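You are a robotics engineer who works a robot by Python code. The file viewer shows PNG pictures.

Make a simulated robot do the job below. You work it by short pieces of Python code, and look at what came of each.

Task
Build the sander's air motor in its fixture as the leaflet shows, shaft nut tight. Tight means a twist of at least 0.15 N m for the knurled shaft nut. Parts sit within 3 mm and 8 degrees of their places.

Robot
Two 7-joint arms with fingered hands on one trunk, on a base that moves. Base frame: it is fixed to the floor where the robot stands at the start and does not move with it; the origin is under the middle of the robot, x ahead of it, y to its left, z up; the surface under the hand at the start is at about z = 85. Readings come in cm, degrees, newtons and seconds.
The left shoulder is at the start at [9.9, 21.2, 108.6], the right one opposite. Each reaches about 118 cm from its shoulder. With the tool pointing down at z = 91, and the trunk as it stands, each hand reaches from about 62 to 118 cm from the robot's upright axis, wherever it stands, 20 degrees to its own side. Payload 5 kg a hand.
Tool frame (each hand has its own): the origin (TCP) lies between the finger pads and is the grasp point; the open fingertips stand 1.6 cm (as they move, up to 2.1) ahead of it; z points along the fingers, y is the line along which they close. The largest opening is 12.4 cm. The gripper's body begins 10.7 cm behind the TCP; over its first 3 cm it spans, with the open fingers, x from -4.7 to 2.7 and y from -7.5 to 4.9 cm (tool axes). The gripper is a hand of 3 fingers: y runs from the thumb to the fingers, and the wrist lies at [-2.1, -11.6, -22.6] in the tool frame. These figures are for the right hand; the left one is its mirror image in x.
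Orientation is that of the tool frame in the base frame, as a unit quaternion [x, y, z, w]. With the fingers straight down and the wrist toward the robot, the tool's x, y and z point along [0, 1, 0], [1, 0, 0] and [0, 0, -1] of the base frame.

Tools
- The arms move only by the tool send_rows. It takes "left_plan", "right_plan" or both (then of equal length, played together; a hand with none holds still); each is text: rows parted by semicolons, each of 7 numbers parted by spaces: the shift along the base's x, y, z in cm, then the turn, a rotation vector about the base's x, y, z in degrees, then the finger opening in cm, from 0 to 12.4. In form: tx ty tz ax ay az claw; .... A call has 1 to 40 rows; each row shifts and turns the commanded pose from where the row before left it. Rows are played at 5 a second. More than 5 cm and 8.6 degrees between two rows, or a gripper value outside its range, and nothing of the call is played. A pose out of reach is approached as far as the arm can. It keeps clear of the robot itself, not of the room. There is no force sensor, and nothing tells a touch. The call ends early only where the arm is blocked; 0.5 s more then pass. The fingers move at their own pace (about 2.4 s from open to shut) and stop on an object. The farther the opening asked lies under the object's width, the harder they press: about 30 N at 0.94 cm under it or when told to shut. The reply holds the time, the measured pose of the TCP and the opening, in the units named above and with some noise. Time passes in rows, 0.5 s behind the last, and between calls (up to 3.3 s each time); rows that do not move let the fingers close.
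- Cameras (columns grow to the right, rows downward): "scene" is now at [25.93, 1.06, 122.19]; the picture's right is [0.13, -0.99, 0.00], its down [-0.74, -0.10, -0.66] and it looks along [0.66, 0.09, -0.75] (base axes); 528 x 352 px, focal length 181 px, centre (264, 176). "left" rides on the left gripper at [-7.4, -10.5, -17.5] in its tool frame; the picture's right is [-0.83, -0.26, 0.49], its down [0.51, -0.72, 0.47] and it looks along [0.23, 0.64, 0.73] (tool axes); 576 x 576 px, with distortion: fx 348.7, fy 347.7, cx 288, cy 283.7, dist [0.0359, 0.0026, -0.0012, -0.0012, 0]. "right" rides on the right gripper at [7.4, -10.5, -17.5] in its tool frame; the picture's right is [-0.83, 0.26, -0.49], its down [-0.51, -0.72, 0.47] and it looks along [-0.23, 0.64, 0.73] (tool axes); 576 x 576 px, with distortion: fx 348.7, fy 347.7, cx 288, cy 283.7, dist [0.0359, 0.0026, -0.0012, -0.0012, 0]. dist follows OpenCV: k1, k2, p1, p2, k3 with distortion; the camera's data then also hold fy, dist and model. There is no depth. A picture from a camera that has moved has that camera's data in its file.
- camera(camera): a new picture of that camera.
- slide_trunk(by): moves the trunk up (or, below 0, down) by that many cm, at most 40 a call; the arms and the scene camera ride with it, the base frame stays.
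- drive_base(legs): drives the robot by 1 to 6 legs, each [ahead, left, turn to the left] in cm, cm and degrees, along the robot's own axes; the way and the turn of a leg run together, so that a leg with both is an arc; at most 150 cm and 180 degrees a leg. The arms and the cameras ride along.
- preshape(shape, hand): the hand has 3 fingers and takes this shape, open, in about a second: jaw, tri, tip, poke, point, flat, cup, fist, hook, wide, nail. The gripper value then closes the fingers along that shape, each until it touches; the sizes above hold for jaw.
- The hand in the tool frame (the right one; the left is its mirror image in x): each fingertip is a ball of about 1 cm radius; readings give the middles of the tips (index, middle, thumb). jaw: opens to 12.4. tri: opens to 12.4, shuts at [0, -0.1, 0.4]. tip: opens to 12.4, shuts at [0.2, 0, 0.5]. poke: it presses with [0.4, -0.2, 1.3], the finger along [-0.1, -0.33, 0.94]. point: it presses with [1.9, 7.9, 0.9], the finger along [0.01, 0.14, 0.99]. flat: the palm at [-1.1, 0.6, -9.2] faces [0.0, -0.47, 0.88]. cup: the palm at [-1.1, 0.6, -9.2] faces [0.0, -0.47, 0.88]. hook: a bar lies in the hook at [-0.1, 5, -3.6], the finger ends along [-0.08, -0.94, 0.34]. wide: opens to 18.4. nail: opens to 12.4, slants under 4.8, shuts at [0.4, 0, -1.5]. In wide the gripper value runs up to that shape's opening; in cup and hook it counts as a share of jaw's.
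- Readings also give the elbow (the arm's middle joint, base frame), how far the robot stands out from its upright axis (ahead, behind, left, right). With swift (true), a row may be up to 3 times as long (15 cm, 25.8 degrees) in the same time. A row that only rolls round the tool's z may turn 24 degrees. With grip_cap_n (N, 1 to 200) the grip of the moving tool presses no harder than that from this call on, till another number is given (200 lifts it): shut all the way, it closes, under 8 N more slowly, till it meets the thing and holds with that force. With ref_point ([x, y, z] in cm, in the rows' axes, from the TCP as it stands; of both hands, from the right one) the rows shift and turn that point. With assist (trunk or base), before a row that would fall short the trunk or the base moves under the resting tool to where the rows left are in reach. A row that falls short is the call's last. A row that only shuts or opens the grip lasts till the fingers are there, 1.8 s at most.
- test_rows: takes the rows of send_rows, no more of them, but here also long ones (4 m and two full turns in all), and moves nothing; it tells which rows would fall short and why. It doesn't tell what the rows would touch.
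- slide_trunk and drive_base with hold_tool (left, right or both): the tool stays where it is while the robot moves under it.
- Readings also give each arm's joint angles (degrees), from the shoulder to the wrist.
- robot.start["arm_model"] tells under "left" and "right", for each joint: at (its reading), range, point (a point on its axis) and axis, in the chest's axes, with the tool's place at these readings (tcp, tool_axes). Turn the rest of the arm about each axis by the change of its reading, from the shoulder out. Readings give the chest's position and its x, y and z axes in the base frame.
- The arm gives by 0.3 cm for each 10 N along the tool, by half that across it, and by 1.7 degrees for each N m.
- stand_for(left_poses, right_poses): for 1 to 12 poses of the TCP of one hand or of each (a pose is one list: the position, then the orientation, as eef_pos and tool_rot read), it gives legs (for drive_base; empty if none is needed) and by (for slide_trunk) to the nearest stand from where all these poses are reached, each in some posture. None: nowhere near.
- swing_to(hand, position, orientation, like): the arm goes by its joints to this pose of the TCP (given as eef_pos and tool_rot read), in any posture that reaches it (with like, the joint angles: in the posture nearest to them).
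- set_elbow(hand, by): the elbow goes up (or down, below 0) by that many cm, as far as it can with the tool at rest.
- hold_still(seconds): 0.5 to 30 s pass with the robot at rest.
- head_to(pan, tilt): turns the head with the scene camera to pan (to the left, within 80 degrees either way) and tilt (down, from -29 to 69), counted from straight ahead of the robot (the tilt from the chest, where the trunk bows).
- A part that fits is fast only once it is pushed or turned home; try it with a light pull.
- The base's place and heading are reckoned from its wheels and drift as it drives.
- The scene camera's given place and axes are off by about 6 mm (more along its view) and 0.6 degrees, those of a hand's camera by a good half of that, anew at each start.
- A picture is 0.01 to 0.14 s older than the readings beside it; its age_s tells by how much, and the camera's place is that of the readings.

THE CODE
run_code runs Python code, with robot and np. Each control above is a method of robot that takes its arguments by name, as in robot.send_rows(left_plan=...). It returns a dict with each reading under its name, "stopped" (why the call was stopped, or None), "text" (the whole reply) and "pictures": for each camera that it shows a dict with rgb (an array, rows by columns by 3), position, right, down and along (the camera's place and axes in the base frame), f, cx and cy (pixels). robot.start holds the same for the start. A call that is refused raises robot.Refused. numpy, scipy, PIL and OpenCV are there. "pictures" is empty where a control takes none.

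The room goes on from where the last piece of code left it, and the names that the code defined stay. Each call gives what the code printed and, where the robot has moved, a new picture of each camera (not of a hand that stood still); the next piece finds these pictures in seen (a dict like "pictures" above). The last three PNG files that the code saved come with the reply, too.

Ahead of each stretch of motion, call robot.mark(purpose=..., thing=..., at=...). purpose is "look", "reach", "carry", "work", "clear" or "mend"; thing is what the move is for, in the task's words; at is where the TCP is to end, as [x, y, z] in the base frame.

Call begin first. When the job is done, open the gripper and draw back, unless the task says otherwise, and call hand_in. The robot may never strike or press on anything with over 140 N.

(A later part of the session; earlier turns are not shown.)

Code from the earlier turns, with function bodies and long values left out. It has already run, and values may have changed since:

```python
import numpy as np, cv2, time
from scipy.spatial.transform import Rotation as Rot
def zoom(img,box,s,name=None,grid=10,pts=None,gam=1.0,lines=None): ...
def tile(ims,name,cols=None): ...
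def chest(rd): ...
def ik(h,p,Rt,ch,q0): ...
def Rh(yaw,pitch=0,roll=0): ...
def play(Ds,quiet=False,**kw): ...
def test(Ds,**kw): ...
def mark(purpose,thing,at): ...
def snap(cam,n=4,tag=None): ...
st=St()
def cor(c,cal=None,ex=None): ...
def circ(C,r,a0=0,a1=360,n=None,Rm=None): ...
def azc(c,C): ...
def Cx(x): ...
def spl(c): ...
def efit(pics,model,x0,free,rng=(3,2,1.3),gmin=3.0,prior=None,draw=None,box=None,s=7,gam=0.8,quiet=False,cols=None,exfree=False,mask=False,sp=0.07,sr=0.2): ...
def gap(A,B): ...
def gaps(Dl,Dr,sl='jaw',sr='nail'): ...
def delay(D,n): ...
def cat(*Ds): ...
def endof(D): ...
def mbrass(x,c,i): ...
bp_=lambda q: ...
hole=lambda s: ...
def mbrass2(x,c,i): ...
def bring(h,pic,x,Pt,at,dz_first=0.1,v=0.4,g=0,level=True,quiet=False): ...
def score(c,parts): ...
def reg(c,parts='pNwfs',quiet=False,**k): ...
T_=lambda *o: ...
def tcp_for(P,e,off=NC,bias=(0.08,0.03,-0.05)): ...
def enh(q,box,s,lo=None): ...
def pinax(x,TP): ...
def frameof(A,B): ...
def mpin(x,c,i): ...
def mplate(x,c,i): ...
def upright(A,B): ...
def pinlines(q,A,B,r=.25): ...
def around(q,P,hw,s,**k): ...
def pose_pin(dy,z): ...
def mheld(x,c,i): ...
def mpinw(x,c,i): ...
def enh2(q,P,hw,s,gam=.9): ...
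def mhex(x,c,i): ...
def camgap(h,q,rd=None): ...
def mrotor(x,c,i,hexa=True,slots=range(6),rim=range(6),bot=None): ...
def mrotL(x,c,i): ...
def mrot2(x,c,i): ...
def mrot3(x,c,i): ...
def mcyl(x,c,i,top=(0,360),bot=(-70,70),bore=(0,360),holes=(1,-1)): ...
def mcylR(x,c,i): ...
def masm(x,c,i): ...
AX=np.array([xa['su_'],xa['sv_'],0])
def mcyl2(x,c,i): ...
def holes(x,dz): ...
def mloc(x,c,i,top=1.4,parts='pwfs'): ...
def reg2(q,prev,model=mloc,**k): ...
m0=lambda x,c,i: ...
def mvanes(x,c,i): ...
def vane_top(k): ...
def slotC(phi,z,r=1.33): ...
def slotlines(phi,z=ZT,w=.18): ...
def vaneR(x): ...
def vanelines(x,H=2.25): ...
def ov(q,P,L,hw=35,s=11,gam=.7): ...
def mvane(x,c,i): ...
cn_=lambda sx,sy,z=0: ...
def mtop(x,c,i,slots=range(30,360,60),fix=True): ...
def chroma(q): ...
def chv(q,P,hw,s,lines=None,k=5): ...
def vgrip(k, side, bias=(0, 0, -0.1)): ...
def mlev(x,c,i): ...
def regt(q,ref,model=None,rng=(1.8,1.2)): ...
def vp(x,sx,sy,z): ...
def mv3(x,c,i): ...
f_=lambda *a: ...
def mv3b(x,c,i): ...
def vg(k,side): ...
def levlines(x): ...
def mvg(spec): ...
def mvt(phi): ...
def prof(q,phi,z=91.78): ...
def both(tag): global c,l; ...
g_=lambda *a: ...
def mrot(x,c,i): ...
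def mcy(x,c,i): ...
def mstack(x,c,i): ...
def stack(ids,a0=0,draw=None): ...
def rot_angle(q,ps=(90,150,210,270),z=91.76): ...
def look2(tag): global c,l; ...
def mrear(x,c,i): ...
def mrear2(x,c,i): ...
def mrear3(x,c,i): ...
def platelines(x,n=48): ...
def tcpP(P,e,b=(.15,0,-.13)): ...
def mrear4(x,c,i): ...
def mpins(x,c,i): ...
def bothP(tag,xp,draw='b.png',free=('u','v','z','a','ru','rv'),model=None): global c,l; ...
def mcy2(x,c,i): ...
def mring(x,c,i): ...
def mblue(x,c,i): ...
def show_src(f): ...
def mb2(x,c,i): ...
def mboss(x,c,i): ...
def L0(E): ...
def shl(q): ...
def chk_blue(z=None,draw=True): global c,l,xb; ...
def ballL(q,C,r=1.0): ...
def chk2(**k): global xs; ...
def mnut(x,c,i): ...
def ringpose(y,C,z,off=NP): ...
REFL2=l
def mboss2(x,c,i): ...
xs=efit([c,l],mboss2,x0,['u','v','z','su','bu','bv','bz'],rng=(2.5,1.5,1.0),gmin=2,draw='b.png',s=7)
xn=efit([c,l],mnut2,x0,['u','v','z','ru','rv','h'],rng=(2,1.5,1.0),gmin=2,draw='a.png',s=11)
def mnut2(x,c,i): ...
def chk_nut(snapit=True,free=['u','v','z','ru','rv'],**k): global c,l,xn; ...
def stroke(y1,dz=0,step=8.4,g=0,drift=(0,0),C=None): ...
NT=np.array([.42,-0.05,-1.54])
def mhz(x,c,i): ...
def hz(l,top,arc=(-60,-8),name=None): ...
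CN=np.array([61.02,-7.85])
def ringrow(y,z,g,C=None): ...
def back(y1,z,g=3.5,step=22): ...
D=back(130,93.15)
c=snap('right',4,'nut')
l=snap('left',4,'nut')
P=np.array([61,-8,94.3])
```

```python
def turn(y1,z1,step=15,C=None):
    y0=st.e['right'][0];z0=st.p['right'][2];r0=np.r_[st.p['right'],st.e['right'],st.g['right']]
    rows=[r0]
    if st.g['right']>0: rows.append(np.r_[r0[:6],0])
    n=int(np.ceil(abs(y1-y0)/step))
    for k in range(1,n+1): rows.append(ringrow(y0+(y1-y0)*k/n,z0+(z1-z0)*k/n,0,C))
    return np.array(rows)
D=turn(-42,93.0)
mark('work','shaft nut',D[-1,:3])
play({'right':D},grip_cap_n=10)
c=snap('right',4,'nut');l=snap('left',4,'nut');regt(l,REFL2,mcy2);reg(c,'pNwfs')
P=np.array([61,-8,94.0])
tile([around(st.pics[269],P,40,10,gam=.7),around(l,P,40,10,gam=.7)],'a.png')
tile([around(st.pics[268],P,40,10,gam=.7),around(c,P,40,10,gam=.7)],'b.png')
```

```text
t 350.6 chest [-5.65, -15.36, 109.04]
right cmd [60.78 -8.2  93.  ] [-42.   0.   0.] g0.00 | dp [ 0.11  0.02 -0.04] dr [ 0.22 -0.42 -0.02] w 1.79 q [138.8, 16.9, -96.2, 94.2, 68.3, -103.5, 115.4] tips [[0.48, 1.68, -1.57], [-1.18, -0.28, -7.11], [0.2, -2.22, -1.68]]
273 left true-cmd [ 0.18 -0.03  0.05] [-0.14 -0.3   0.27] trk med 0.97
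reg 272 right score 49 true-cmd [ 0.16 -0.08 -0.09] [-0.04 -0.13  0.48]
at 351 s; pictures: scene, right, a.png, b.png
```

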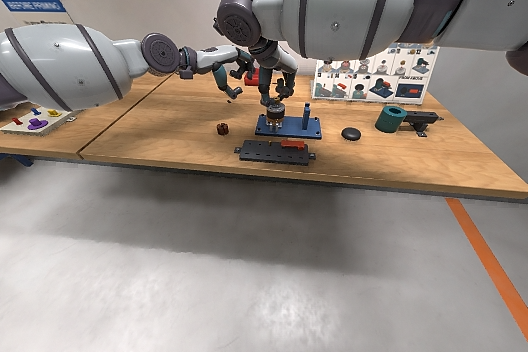

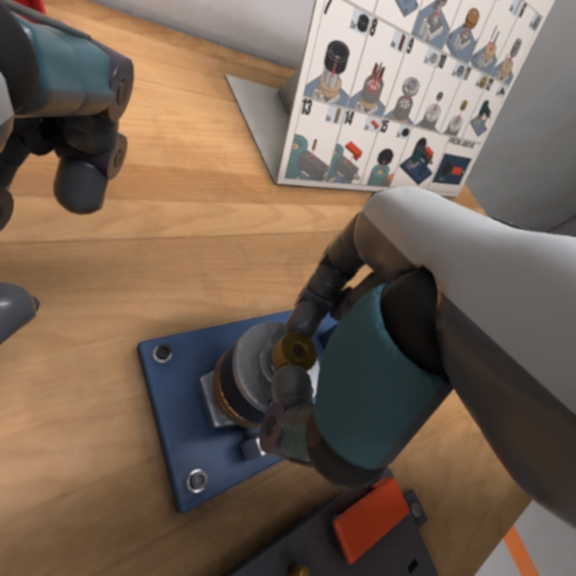

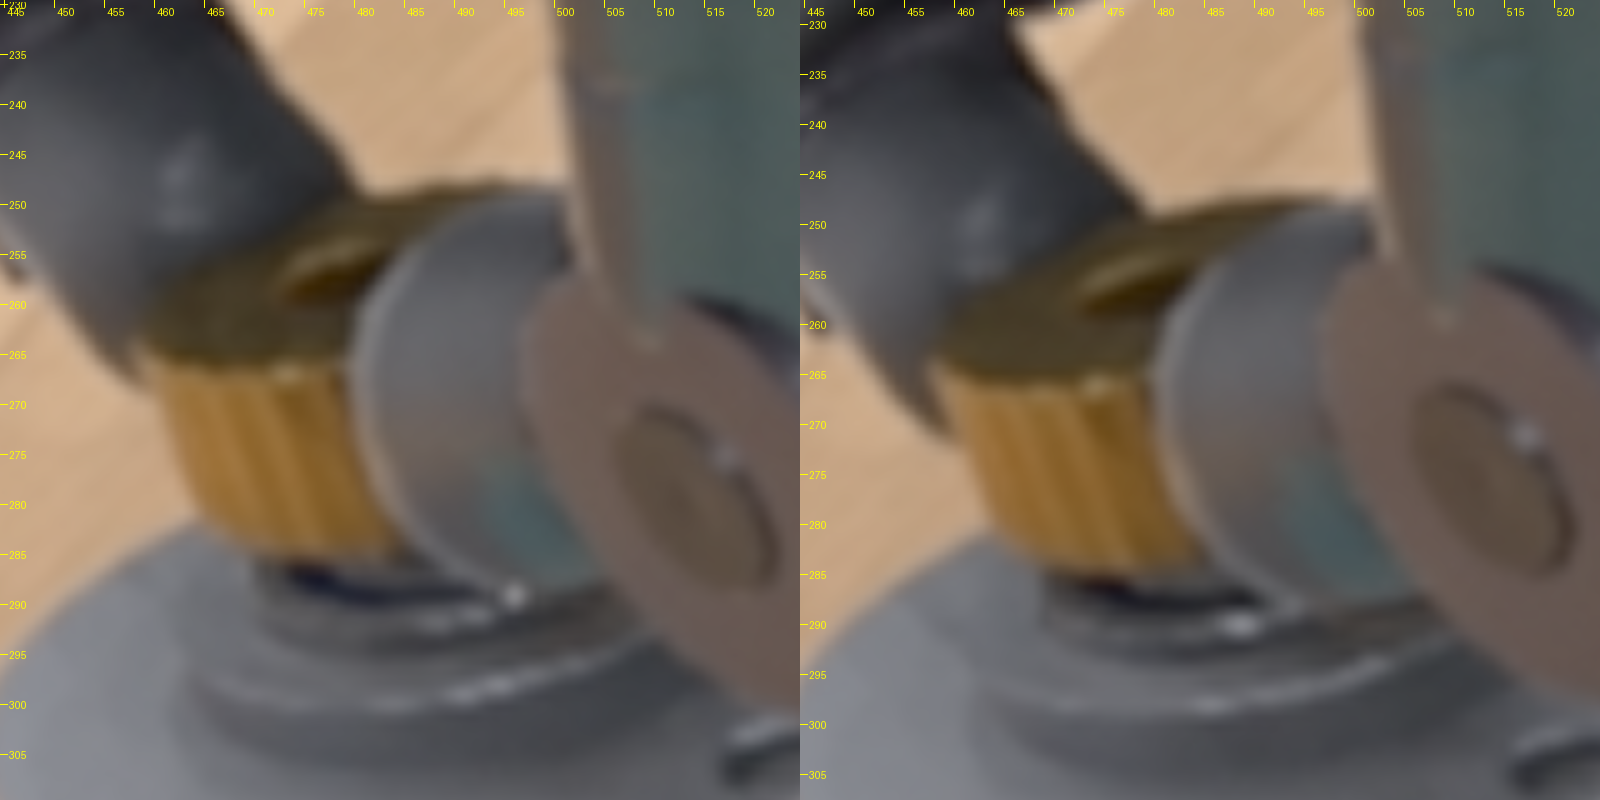

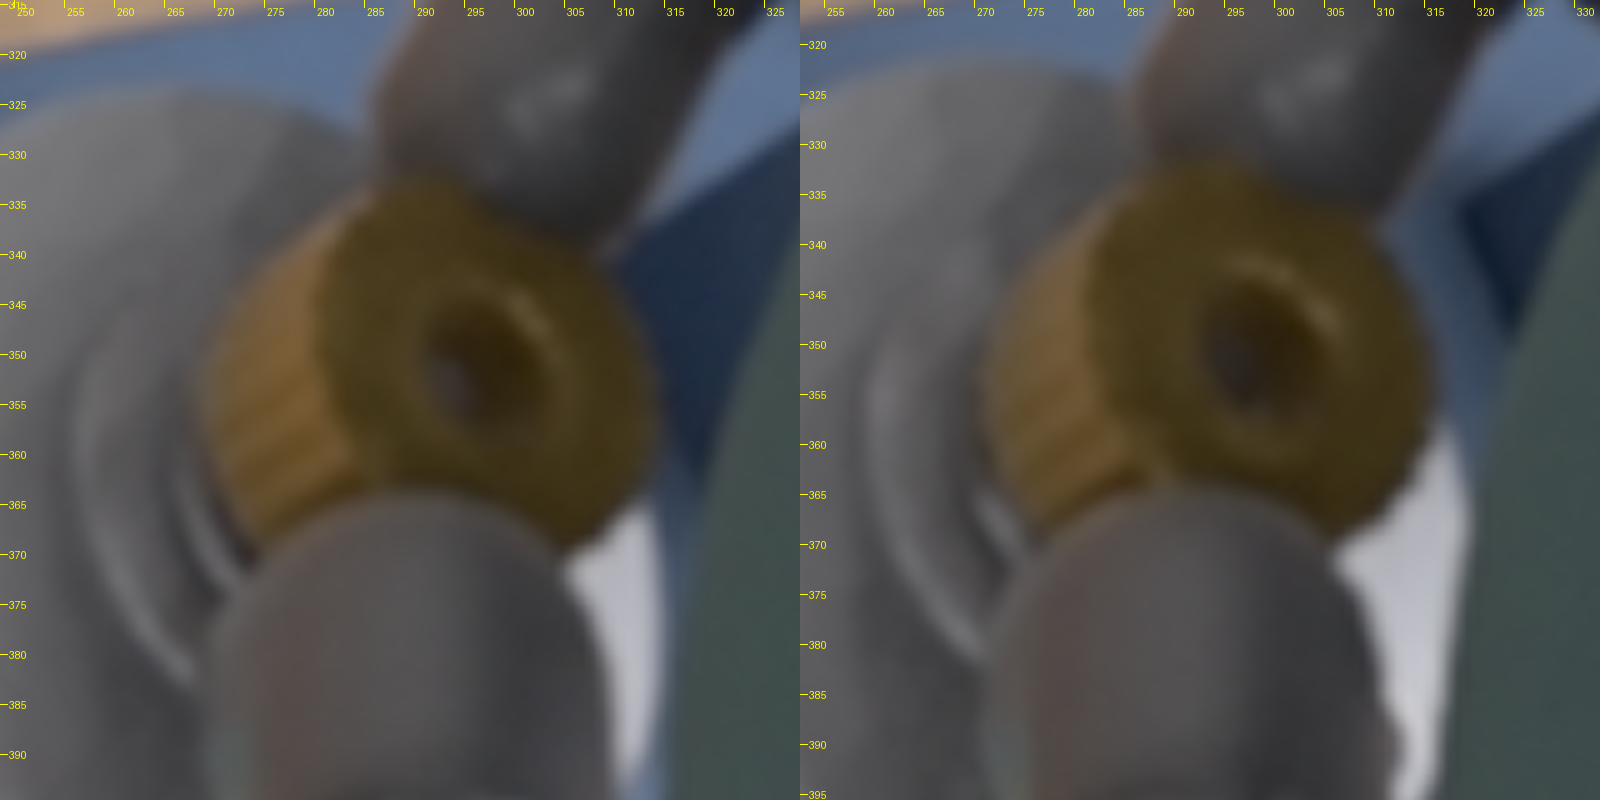

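```python
q130=np.array([123.4,16.7,-74.9,64.3,118.3,-95.2,-78.3]);q62=np.array([131.7,33.2,-89.7,94.9,92.9,-53.0,-0.2])
print(camgap('right',q130),camgap('right',q62))
ch=chest(st.rd)
for y in (100,110,120,130):
    r=ringrow(y,93,0)
    try:
        s=ik('right',r[:3],Rh(y),ch,q130)
        q=s[0] if isinstance(s,tuple) else s
        print(y,np.round(q,1),camgap('right',q))
    except Exception as ex: print(ex)
```

```text
(10.3, 3.5) (-0.3, 10.8)
100 [117.   50.8 -67.5  99.6 106.3 -74.4 -33. ] (6.2, 8.9)
110 [114.1  47.8 -63.   96.1 108.7 -81.2 -42.7] (7.8, 7.5)
120 [116.4  46.1 -65.9  92.6 113.6 -85.  -52.8] (8.9, 6.2)
130 [120.9  44.8 -72.2  89.3 119.3 -87.6 -63.3] (9.6, 5.0)
at 351 s; pictures: none, as the robot has not moved
```

```python
def cyc(z0,z1,cap=10,y0=105,y1=-55,step=16,g=3.4):
    D1=back(y0,z0,g=g)
    sv=(st.p['right'].copy(),st.e['right'].copy(),st.g['right'])
    st.p['right'],st.e['right'],st.g['right']=D1[-1,:3].copy(),D1[-1,3:6].copy(),D1[-1,6]
    D2=turn(y1,z1,step)
    st.p['right'],st.e['right'],st.g['right']=sv
    D=np.vstack([D1,D2[1:]])
    mark('work','shaft nut',D[-1,:3])
    play({'right':D},grip_cap_n=cap)
def shot2():
    global c,l
    c=snap('right',4,'nut');l=snap('left',4,'nut');regt(l,REFL2,mcy2);print(c['id'],c['tips'][[0,2]].ravel())
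NL=[273]
cyc(93.1,93.0);shot2();NL.append(l['id'])
cyc(93.0,92.9);shot2();NL.append(l['id'])
P=np.array([61,-8,93.9])
tile([around(st.pics[i],P,32,9,gam=.7) for i in NL[-3:]],'a.png',cols=3)
```

```text
t 357.4 chest [-5.44, -15.22, 108.6]
right cmd [60.7  -8.13 93.  ] [-55.   0.   0.] g0.00 | dp [ 0.04 -0.16  0.04] dr [ 0.19 -0.55 -0.13] w 1.84 q [139.2, 14.0, -96.1, 90.2, 72.2, -109.9, 125.8] tips [[0.48, 1.68, -1.57], [-1.18, -0.28, -7.11], [0.3, -2.05, -1.73]]
275 left true-cmd [ 0.22 -0.01  0.11] [-0.33 -0.39  0.36] trk med 0.62
274 [ 0.48  1.68 -1.57  0.3  -2.05 -1.73]
t 363.9 chest [-5.57, -15.38, 108.98]
right cmd [60.7  -8.13 92.9 ] [-55.   0.   0.] g0.00 | dp [ 0.2  -0.05 -0.13] dr [ 0.34  0.04 -0.33] w 1.69 q [139.2, 13.7, -97.2, 89.6, 73.2, -109.0, 126.0] tips [[0.53, 1.65, -1.42], [-1.2, -0.25, -7.14], [0.3, -2.05, -1.73]]
277 left true-cmd [ 0.12 -0.1  -0.03] [-0.08 -0.27  0.19] trk med 0.59
276 [ 0.53  1.65 -1.42  0.3  -2.05 -1.73]
at 364 s; pictures: scene, right, a.png
```

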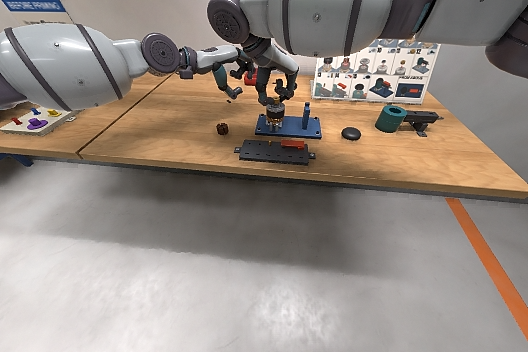

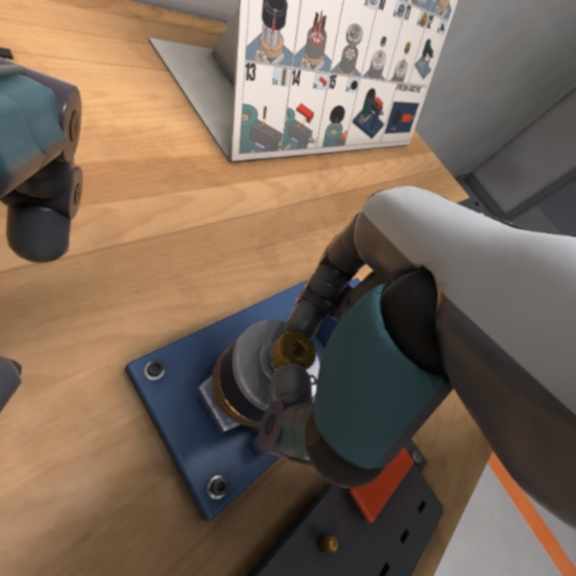

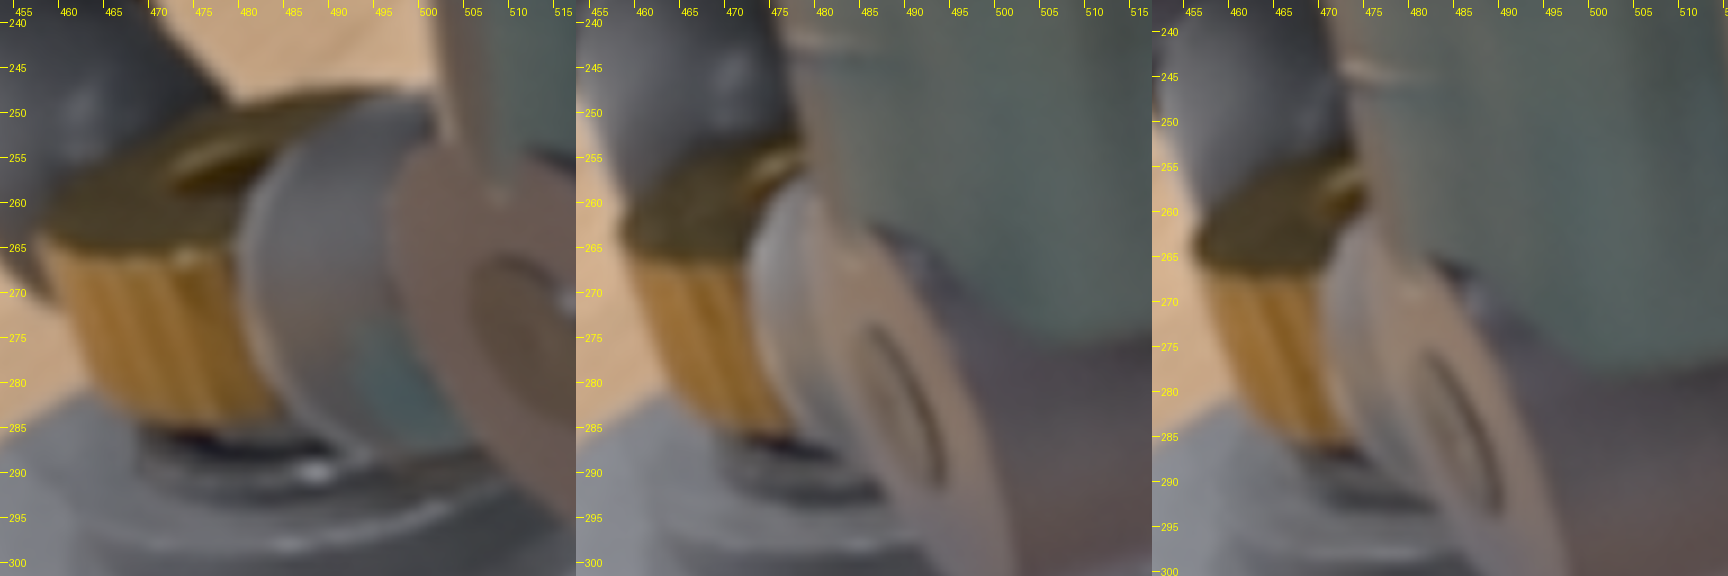

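```python
cyc(92.95,92.88,step=18);shot2();NL.append(l['id'])
cyc(92.9,92.83,step=18);shot2();NL.append(l['id'])
tile([around(st.pics[i],P,32,9,gam=.7) for i in NL[-3:]],'a.png',cols=3)
```

```text
t 370.2 chest [-5.72, -15.46, 109.51]
right cmd [60.7  -8.13 92.88] [-55.   0.   0.] g0.00 | dp [ 0.11 -0.08 -0.1 ] dr [ 0.21  0.14 -0.08] w 1.7 q [138.6, 13.7, -97.3, 89.7, 72.9, -108.7, 125.9] tips [[0.49, 1.64, -1.45], [-1.2, -0.28, -7.09], [0.3, -2.05, -1.73]]
279 left true-cmd [ 0.04 -0.01  0.2 ] [-0.31 -0.19  0.22] trk med 1.61
278 [ 0.49  1.64 -1.45  0.3  -2.05 -1.73]
t 377.1 chest [-5.67, -15.37, 109.39]
right cmd [60.7  -8.13 92.83] [-55.   0.   0.] g0.00 | dp [ 0.11 -0.06 -0.08] dr [ 0.26 -0.2   0.18] w 1.8 q [139.1, 13.8, -97.7, 90.0, 73.0, -108.3, 126.2] tips [[0.48, 1.81, -1.53], [-1.18, -0.34, -7.13], [0.26, -2.12, -1.68]]
281 left true-cmd [ 0.15 -0.02 -0.05] [-0.07 -0.18  0.16] trk med 0.51
280 [ 0.48  1.81 -1.53  0.26 -2.12 -1.68]
at 377 s; pictures: scene, a.png
```

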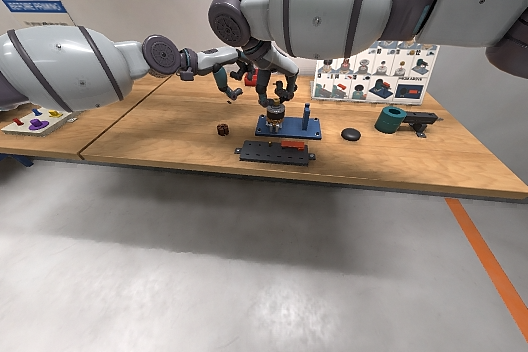

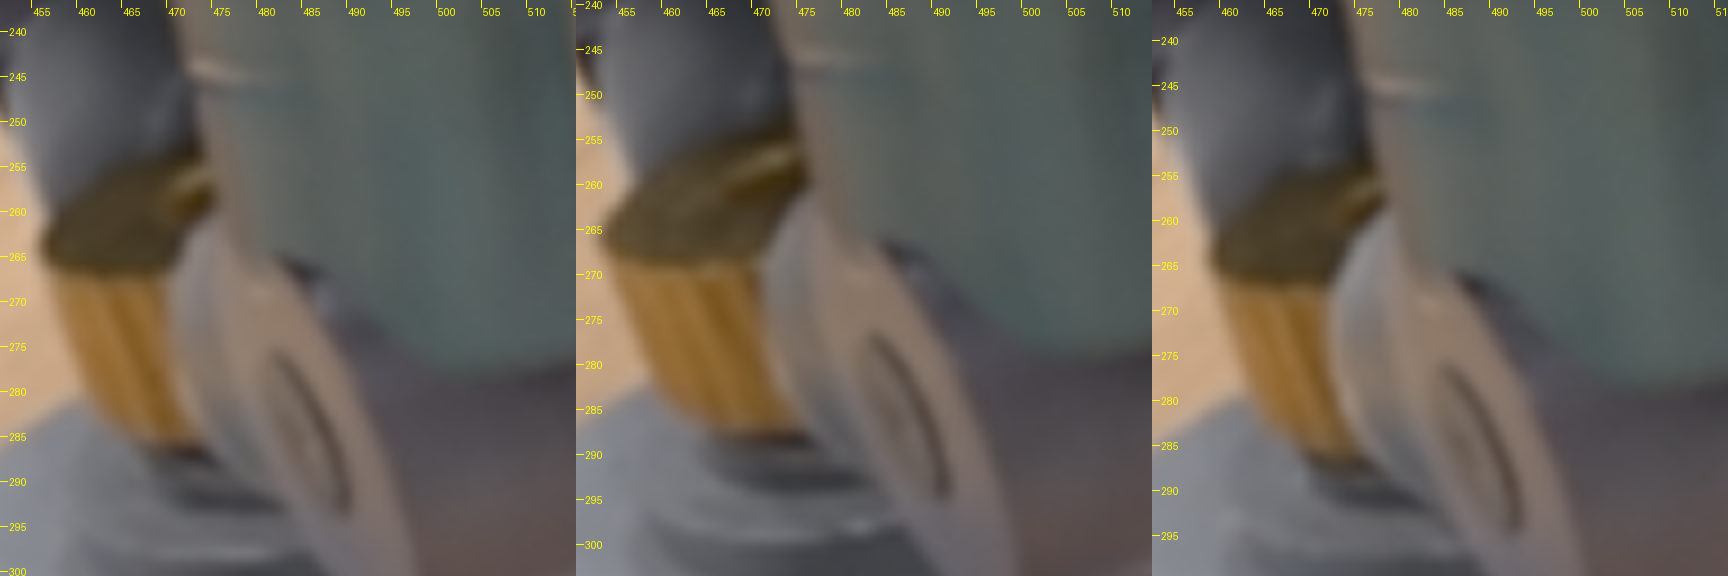

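```python
D=back(30,92.85,g=3.4)
mark('work','shaft nut',D[-1,:3])
play({'right':D})
c=snap('right',6,'nut');l=snap('left',6,'nut');regt(l,REFL2,mcy2);reg(c,'pNwfs')
xn.update(r=1.18,h=1.17)
chk_nut(False,u=61.02,v=-8.0,z=94.5,ru=0,rv=0)
x0=dict(xs)
def mboss3(x,c,i):
    C=Cx(x);az=azc(c,C)
    if c['cam']=='left': return [circ(C,x['rb'],az-70,az+70,24),circ(C-[0,0,x['hb']],x['rb'],az-60,az+60,20),circ(C-[0,0,x['hb']],2.9,az-70,az+20,20)]
    return [circ(C,x['rb'],az-60,az+10,20),circ(C-[0,0,x['hb']],2.9,az-100,az+10,24)]
xs=efit([c,l],mboss3,x0,['u','v','z'],rng=(2.5,1.5,1.0),gmin=2)
P=np.array([61,-8,93.8])
tile([around(c,P,40,11,gam=.6),around(l,P,40,11,gam=.7)],'b.png')
```

```text
t 379.5 chest [-5.88, -15.36, 110.04]
right cmd [61.27 -8.19 92.85] [30.  0.  0.] g3.40 | dp [ 0.08 -0.17 -0.17] dr [-0.48 -0.04 -0.24] w 3.38 q [136.8, 31.3, -96.2, 100.7, 72.9, -60.3, 46.1] tips [[0.39, 2.71, -1.43], [-1.24, -0.49, -5.69], [0.38, -2.8, -1.66]]
283 left true-cmd [ 0.2  -0.05  0.04] [-0.26 -0.29  0.25] trk med 0.45
reg 282 right score 80 true-cmd [ 0.09 -0.2  -0.14] [-0.27  0.22 -0.51]
u=61.023(0.01) v=-7.949(0.01) z=94.621(0.01) ru=-1.529(0.36) rv=-0.573(0.46) | n [(38, 40), (53, 56)] med 0.17 
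nut in tool [ 0.54 -0.09 -1.91] tips [ 0.39  2.71 -1.43  0.38 -2.8  -1.66]
u=61.018(0.01) v=-7.972(0.01) z=92.931(0.01) | n [(44, 44), (64, 64)] med 0.25
at 379 s; pictures: scene, right, a.png, b.png
```

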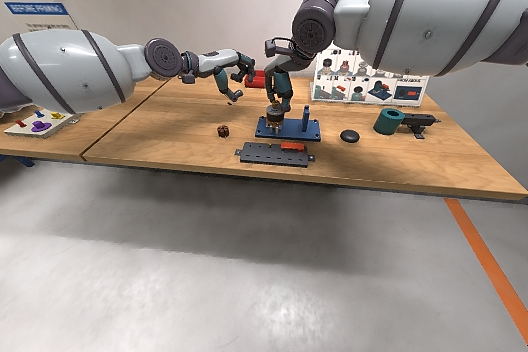

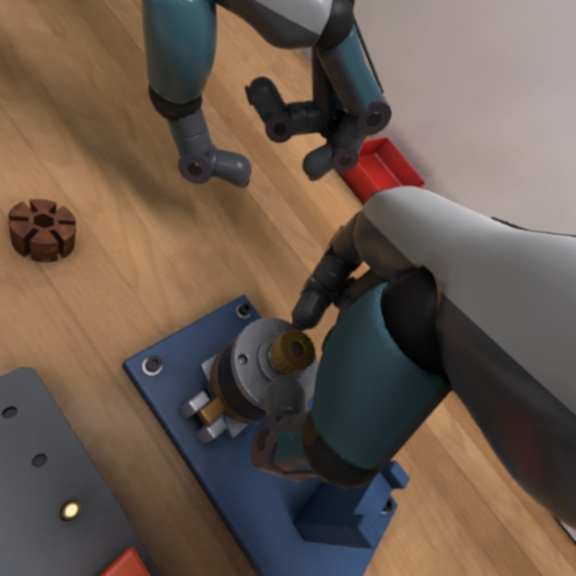

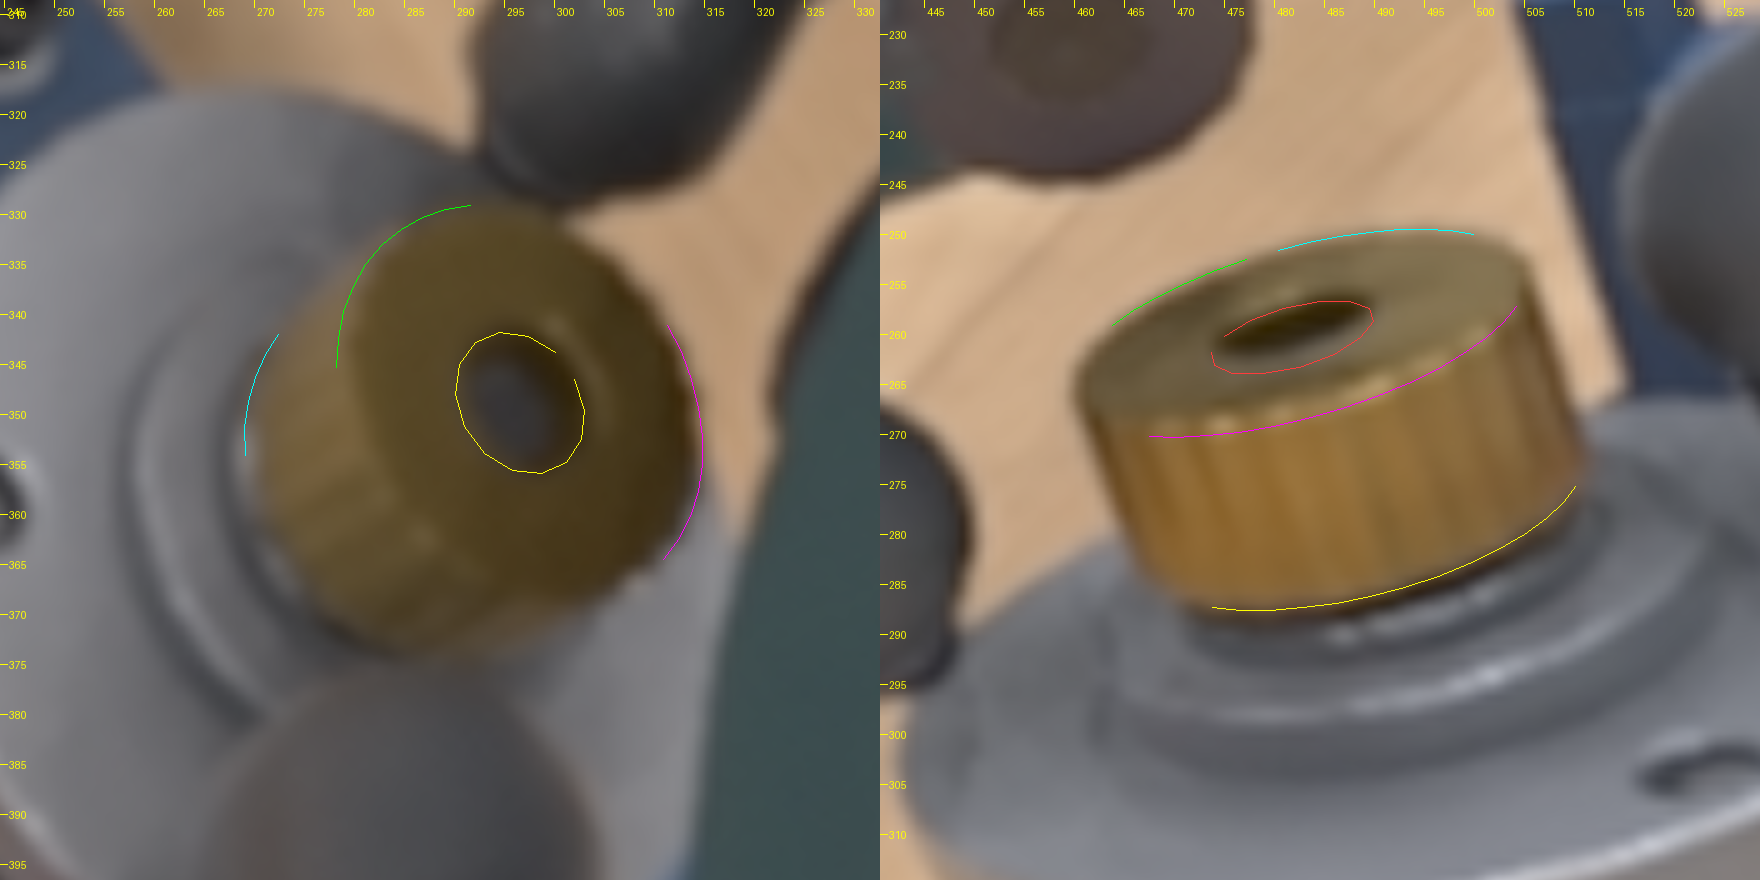

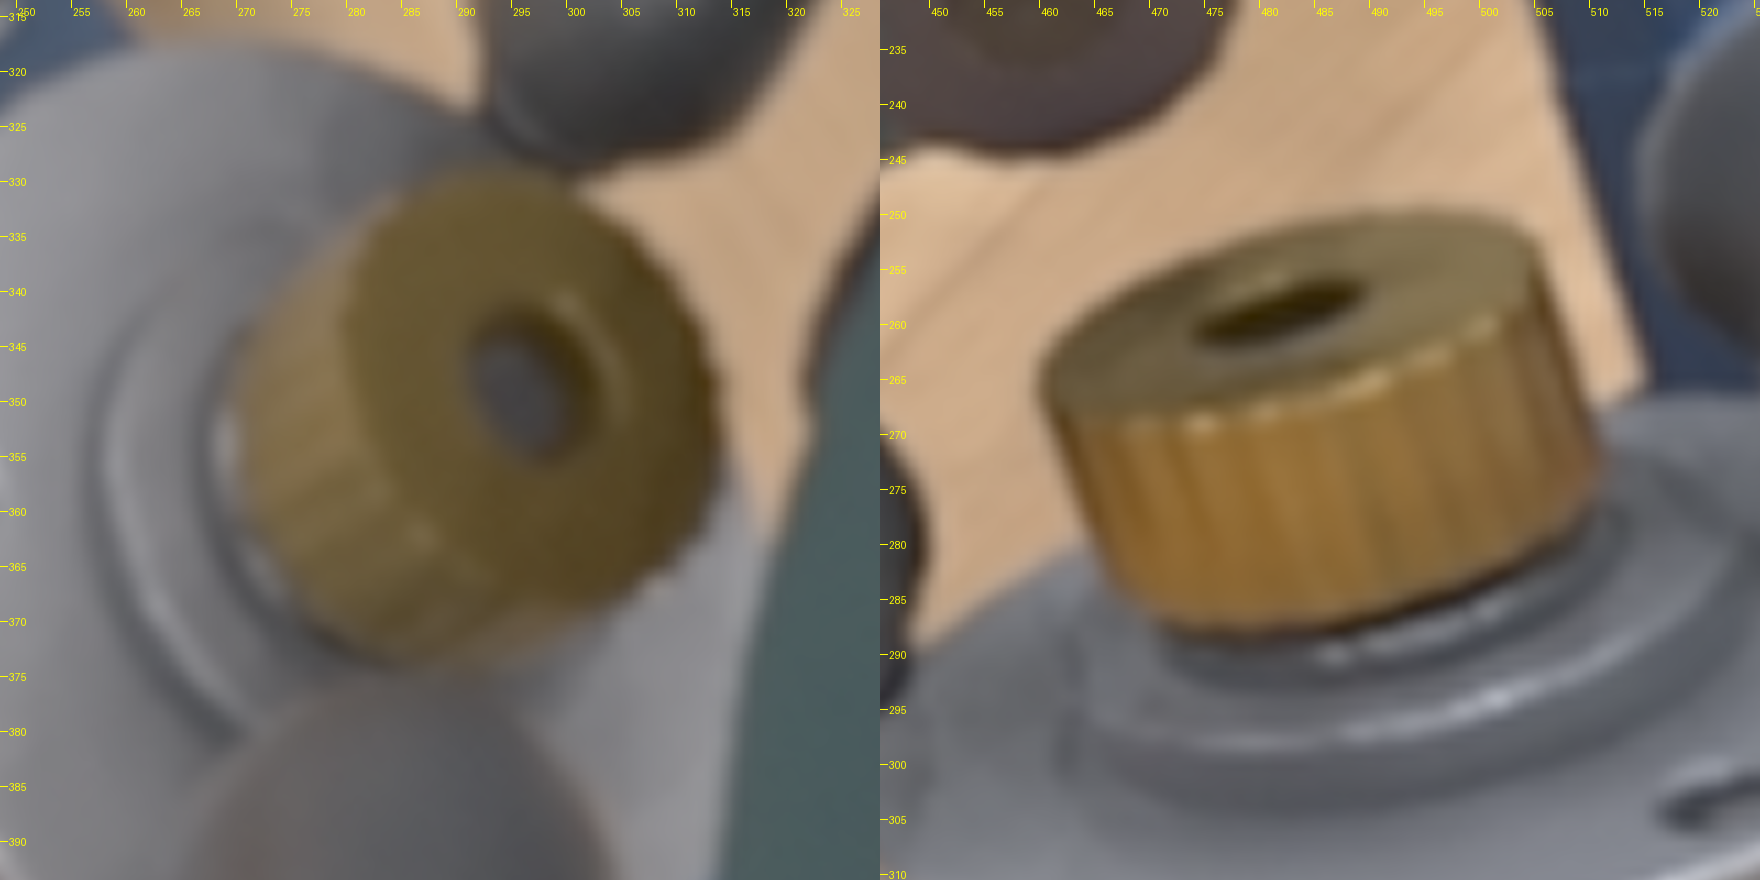

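```python
def cycs(zs,cap=10,y0=108,y1=-55,step=20.5,g=3.3,endback=None):
    sv=(st.p['right'].copy(),st.e['right'].copy(),st.g['right']);Ds=[]
    def setst(D): st.p['right'],st.e['right'],st.g['right']=D[-1,:3].copy(),D[-1,3:6].copy(),D[-1,6]
    for z0,z1 in zs:
        D1=back(y0,z0,g=g,step=23.5)
        if st.g['right']>0: D1=np.vstack([D1[:1],D1[2:]])
        setst(D1);D2=turn(y1,z1,step);setst(D2);Ds+= [D1[1:],D2[1:]]
    if endback is not None:
        D1=back(endback,zs[-1][1],g=g,step=23.5);Ds.append(D1[1:])
    st.p['right'],st.e['right'],st.g['right']=sv
    D=np.vstack([np.r_[sv[0],sv[1],sv[2]][None]]+Ds)
    mark('work','shaft nut',D[-1,:3])
    play({'right':D},grip_cap_n=cap)
def nutz():
    global c,l,xs
    c=snap('right',6,'nut');l=snap('left',6,'nut');regt(l,REFL2,mcy2);reg(c,'pNwfs')
    chk_nut(False,u=61.02,v=-7.98,z=xn['z']-.1,ru=0,rv=0)
    xs=efit([c,l],mboss3,xs,['u','v','z'],rng=(2.5,1.5,1.0),gmin=2)
    print('top over boss',xn['z']-xs['z'])
    P=np.array([61,-8,93.8])
    tile([around(c,P,40,11,gam=.6),around(l,P,40,11,gam=.7)],'a.png')
cycs([(92.88,92.83),(92.86,92.8),(92.83,92.78),(92.8,92.76)],endback=30)
nutz()
```

```text
t 403.5 chest [-5.87, -15.44, 110.43]
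right cmd [61.27 -8.19 92.76] [30.  0.  0.] g3.30 | dp [ 0.13 -0.11 -0.22] dr [-0.41  0.05  0.01] w 3.41 q [134.1, 31.3, -93.5, 100.4, 71.6, -62.0, 45.2] tips [[0.41, 2.71, -1.49], [-1.16, -0.46, -5.68], [0.25, -2.73, -1.81]]
285 left true-cmd [ 0.19 -0.05  0.03] [-0.24 -0.31  0.25] trk med 0.45
reg 284 right score 86 true-cmd [ 0.13 -0.11 -0.29] [-0.19  0.31 -0.62]
u=60.996(0.01) v=-7.955(0.01) z=94.482(0.01) ru=1.374(0.35) rv=0.784(0.48) | n [(39, 40), (54, 56)] med 0.23 
nut in tool [ 0.47 -0.19 -2.02] tips [ 0.41  2.71 -1.49  0.25 -2.73 -1.81]
u=61.002(0.01) v=-7.964(0.01) z=92.934(0.01) | n [(44, 44), (64, 64)] med 0.21 
top over boss 1.548284582466664
at 404 s; pictures: scene, a.png
```

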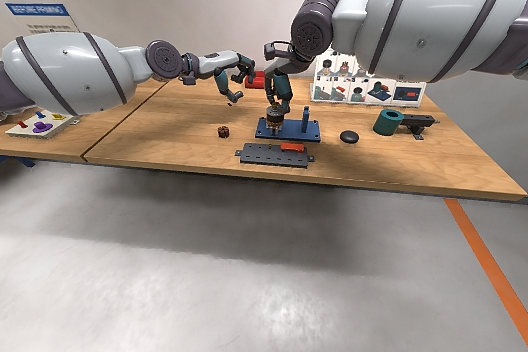

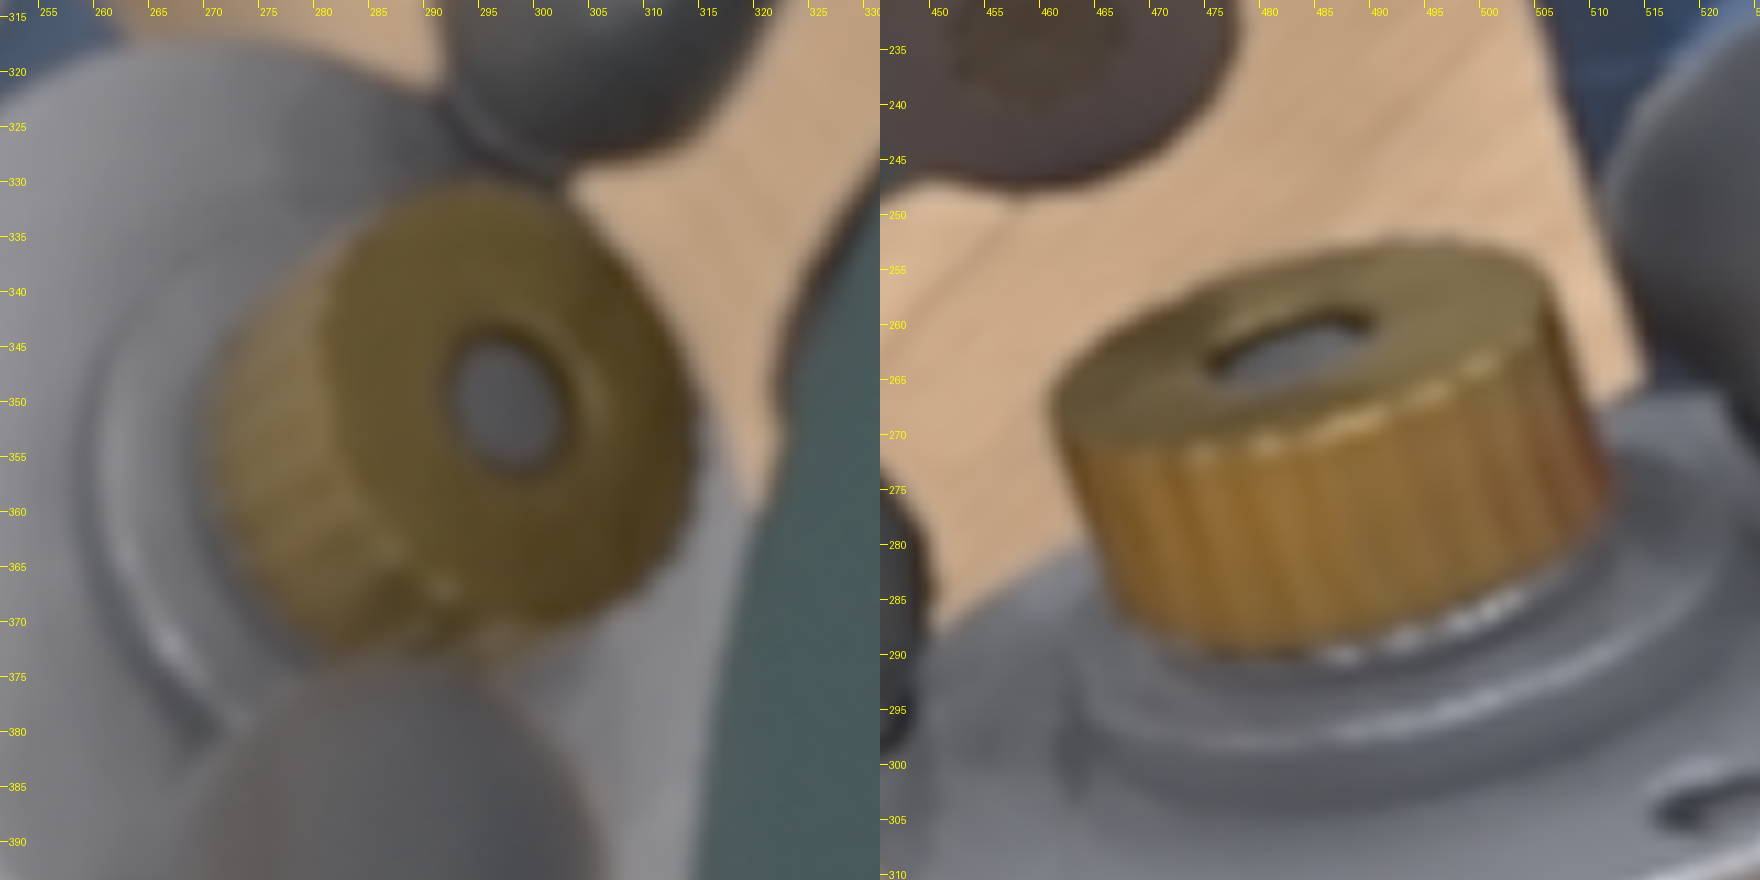

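```python
NZ=[283,285]
def state():
    global c,l
    c=snap('right',4,'nut');l=snap('left',4,'nut');regt(l,REFL2,mcy2)
    print(c['id'],'tips',c['tips'][[0,2]].ravel(),'rot',np.round(Rot.from_matrix(c['tR']@Rh(*c['ce']).T).as_rotvec(degrees=True),2))
cycs([(92.9,92.88)],cap=14,step=18)
state()
P=np.array([61,-8,93.9])
tile([zoom(st.pics[i],(240,295,340,405),7,gam=.7) for i in (280,c['id'])],'a.png')
```

```text
Traceback (most recent call last):
  File "code255", line 7, in <module>
    cycs([(92.9,92.88)],cap=14,step=18)
    ~~~~^^^^^^^^^^^^^^^^^^^^^^^^^^^^^^^
  File "code254", line 14, in cycs
    play({'right':D},grip_cap_n=cap)
    ~~~~^^^^^^^^^^^^^^^^^^^^^^^^^^^^
Refused: row 1 steps farther than a row can; nothing moved
at 404 s; pictures: scene
```

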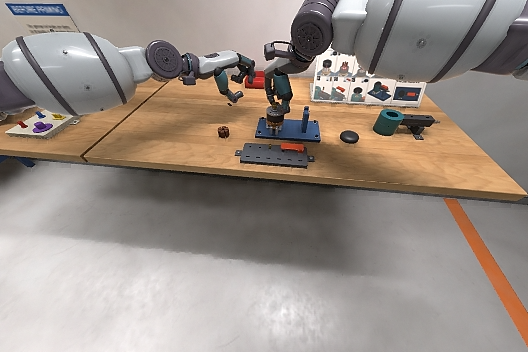

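```python
def back(y1,z,g=3.5,step=22):
    y0=st.e['right'][0];z0=st.p['right'][2];r0=np.r_[st.p['right'],st.e['right'],st.g['right']]
    rows=[r0,np.r_[r0[:6],g]]
    n=int(np.ceil(abs(y1-y0)/step))
    for k in range(1,n+1): rows.append(ringrow(y0+(y1-y0)*k/n,z0+(z-z0)*k/n,g))
    return np.array(rows)
print(st.p['right'],st.e['right'],st.g['right'])
cycs([(92.9,92.88)],cap=14,step=18)
state()
tile([zoom(st.pics[i],(240,295,340,405),7,gam=.7) for i in (280,c['id'])],'a.png')
```

```text
[61.27 -8.19 92.76] [30.  0.  0.] 3.3
t 408.2 chest [-5.8, -15.29, 110.17]
right cmd [60.7  -8.13 92.88] [-55.   0.   0.] g0.00 | dp [-0.06 -0.09  0.1 ] dr [ 0.47 -0.05  0.03] w 0.0 q [139.9, 13.5, -100.1, 89.8, 74.6, -106.3, 126.8] tips [[0.7, 0.37, -1.65], [-1.19, -0.2, -7.14], [0.01, -0.53, -1.87]]
287 left true-cmd [ 0.18 -0.04  0.04] [-0.12 -0.28  0.02] trk med 5.87
286 tips [ 0.7   0.37 -1.65  0.01 -0.53 -1.87] rot [ 0.47 -0.05  0.03]
at 409 s; pictures: scene, right, a.png
```

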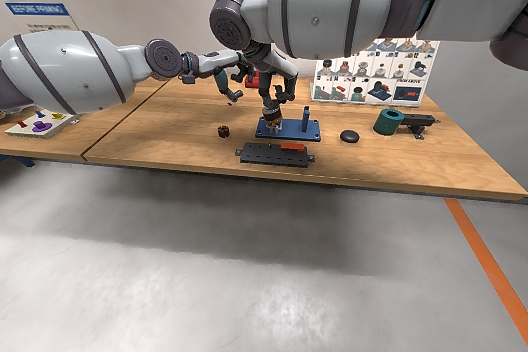

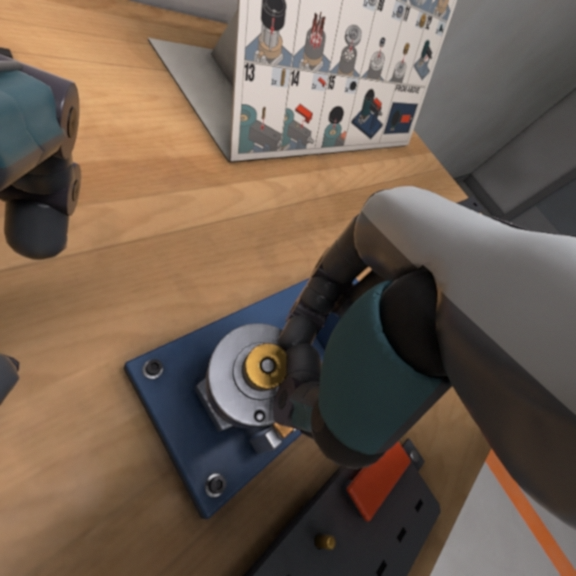

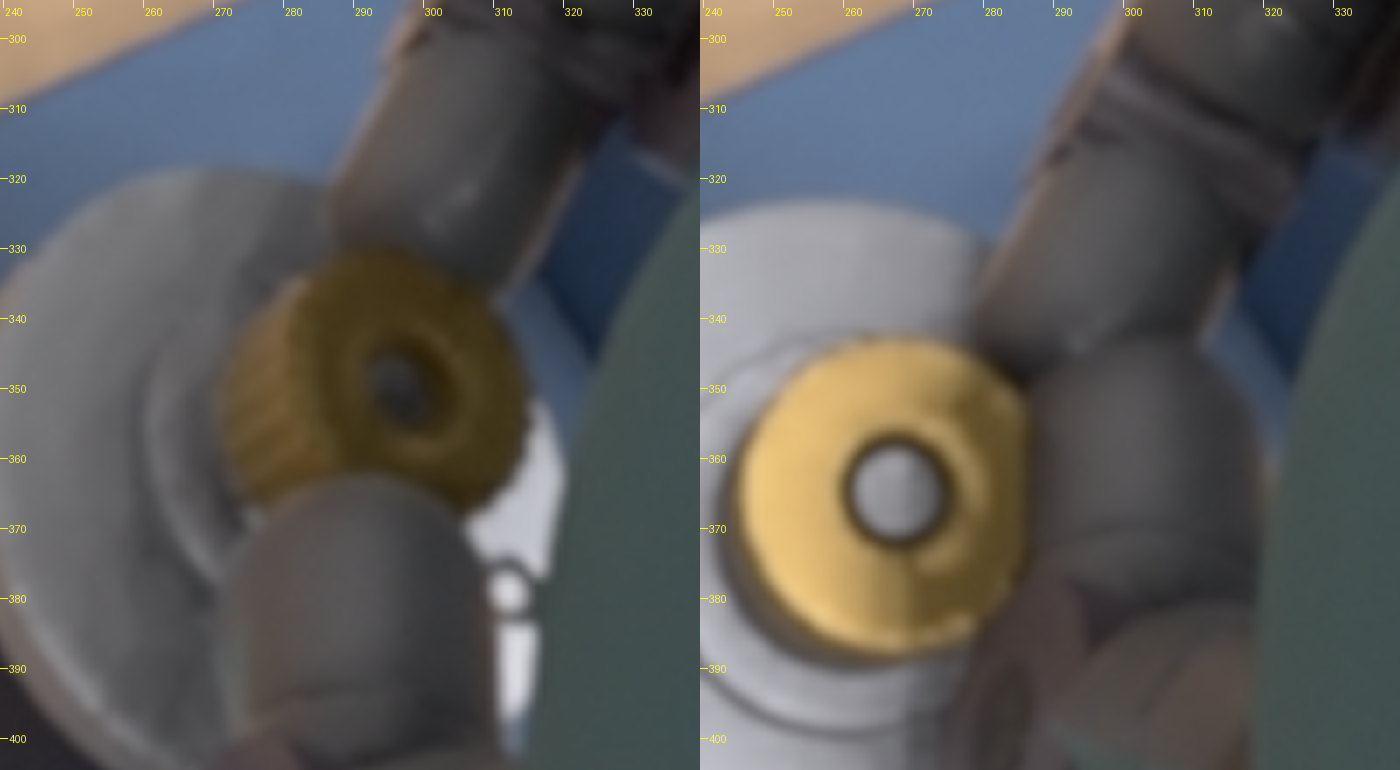

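```python
c=snap('right',6,'tilt');l=snap('left',6,'tilt');s=snap('scene',4,'tilt')
print(c['id'],l['id'],s['id'],st.rd['text'][:900])
tile([zoom(l,(380,200,576,440),4,gam=.7),zoom(c,(160,280,380,500),4,gam=.7)],'a.png')
zoom(s,(235,80,325,150),12,gam=.7).save('b.png')
```

```text
288 289 290 t: 408.2
left_eef_pos: [63.58, 25.93, 94.78]
left_tool_rot: [0.792, 0.529, 0.111, 0.284]
left_gripper_width: 3.41
left_shape: nail
left_fingertips: [[-0.35, 2.82, -1.43], [1.3, -0.31, -5.73], [-0.34, -2.9, -1.65]]
left_joint angles: [126.0, 57.5, -93.3, 98.4, 111.3, -15.9, -15.4]
left_elbow: [2.26, 50.72, 108.85]
right_eef_pos: [59.8, 13.02, 92.98]
right_tool_rot: [0.887, 0.462, 0.001, -0.004]
right_gripper_width: 0.0
right_shape: nail
right_fingertips: [[0.7, 0.37, -1.65], [-1.19, -0.2, -7.14], [0.01, -0.53, -1.87]]
right_joint angles: [139.9, 13.5, -100.1, 89.8, 74.6, -106.3, 126.8]
right_elbow: [48.6, -26.41, 119.67]
right joints allow a turn about the tool's z of: [80.0, -270.0]
trunk travel left (down, up): [-27.8, 28.6]
robot x, y, heading: [-13.34, -18.01, 19.8]
stands out: [92.1, 29.7, 67.9, 36.7]
chest position: [-5.8, -15.29, 110.17]
chest axes: [[0.7607, 0.2758, -0.5876], [-0.
at 409 s; pictures: a.png, b.png
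```

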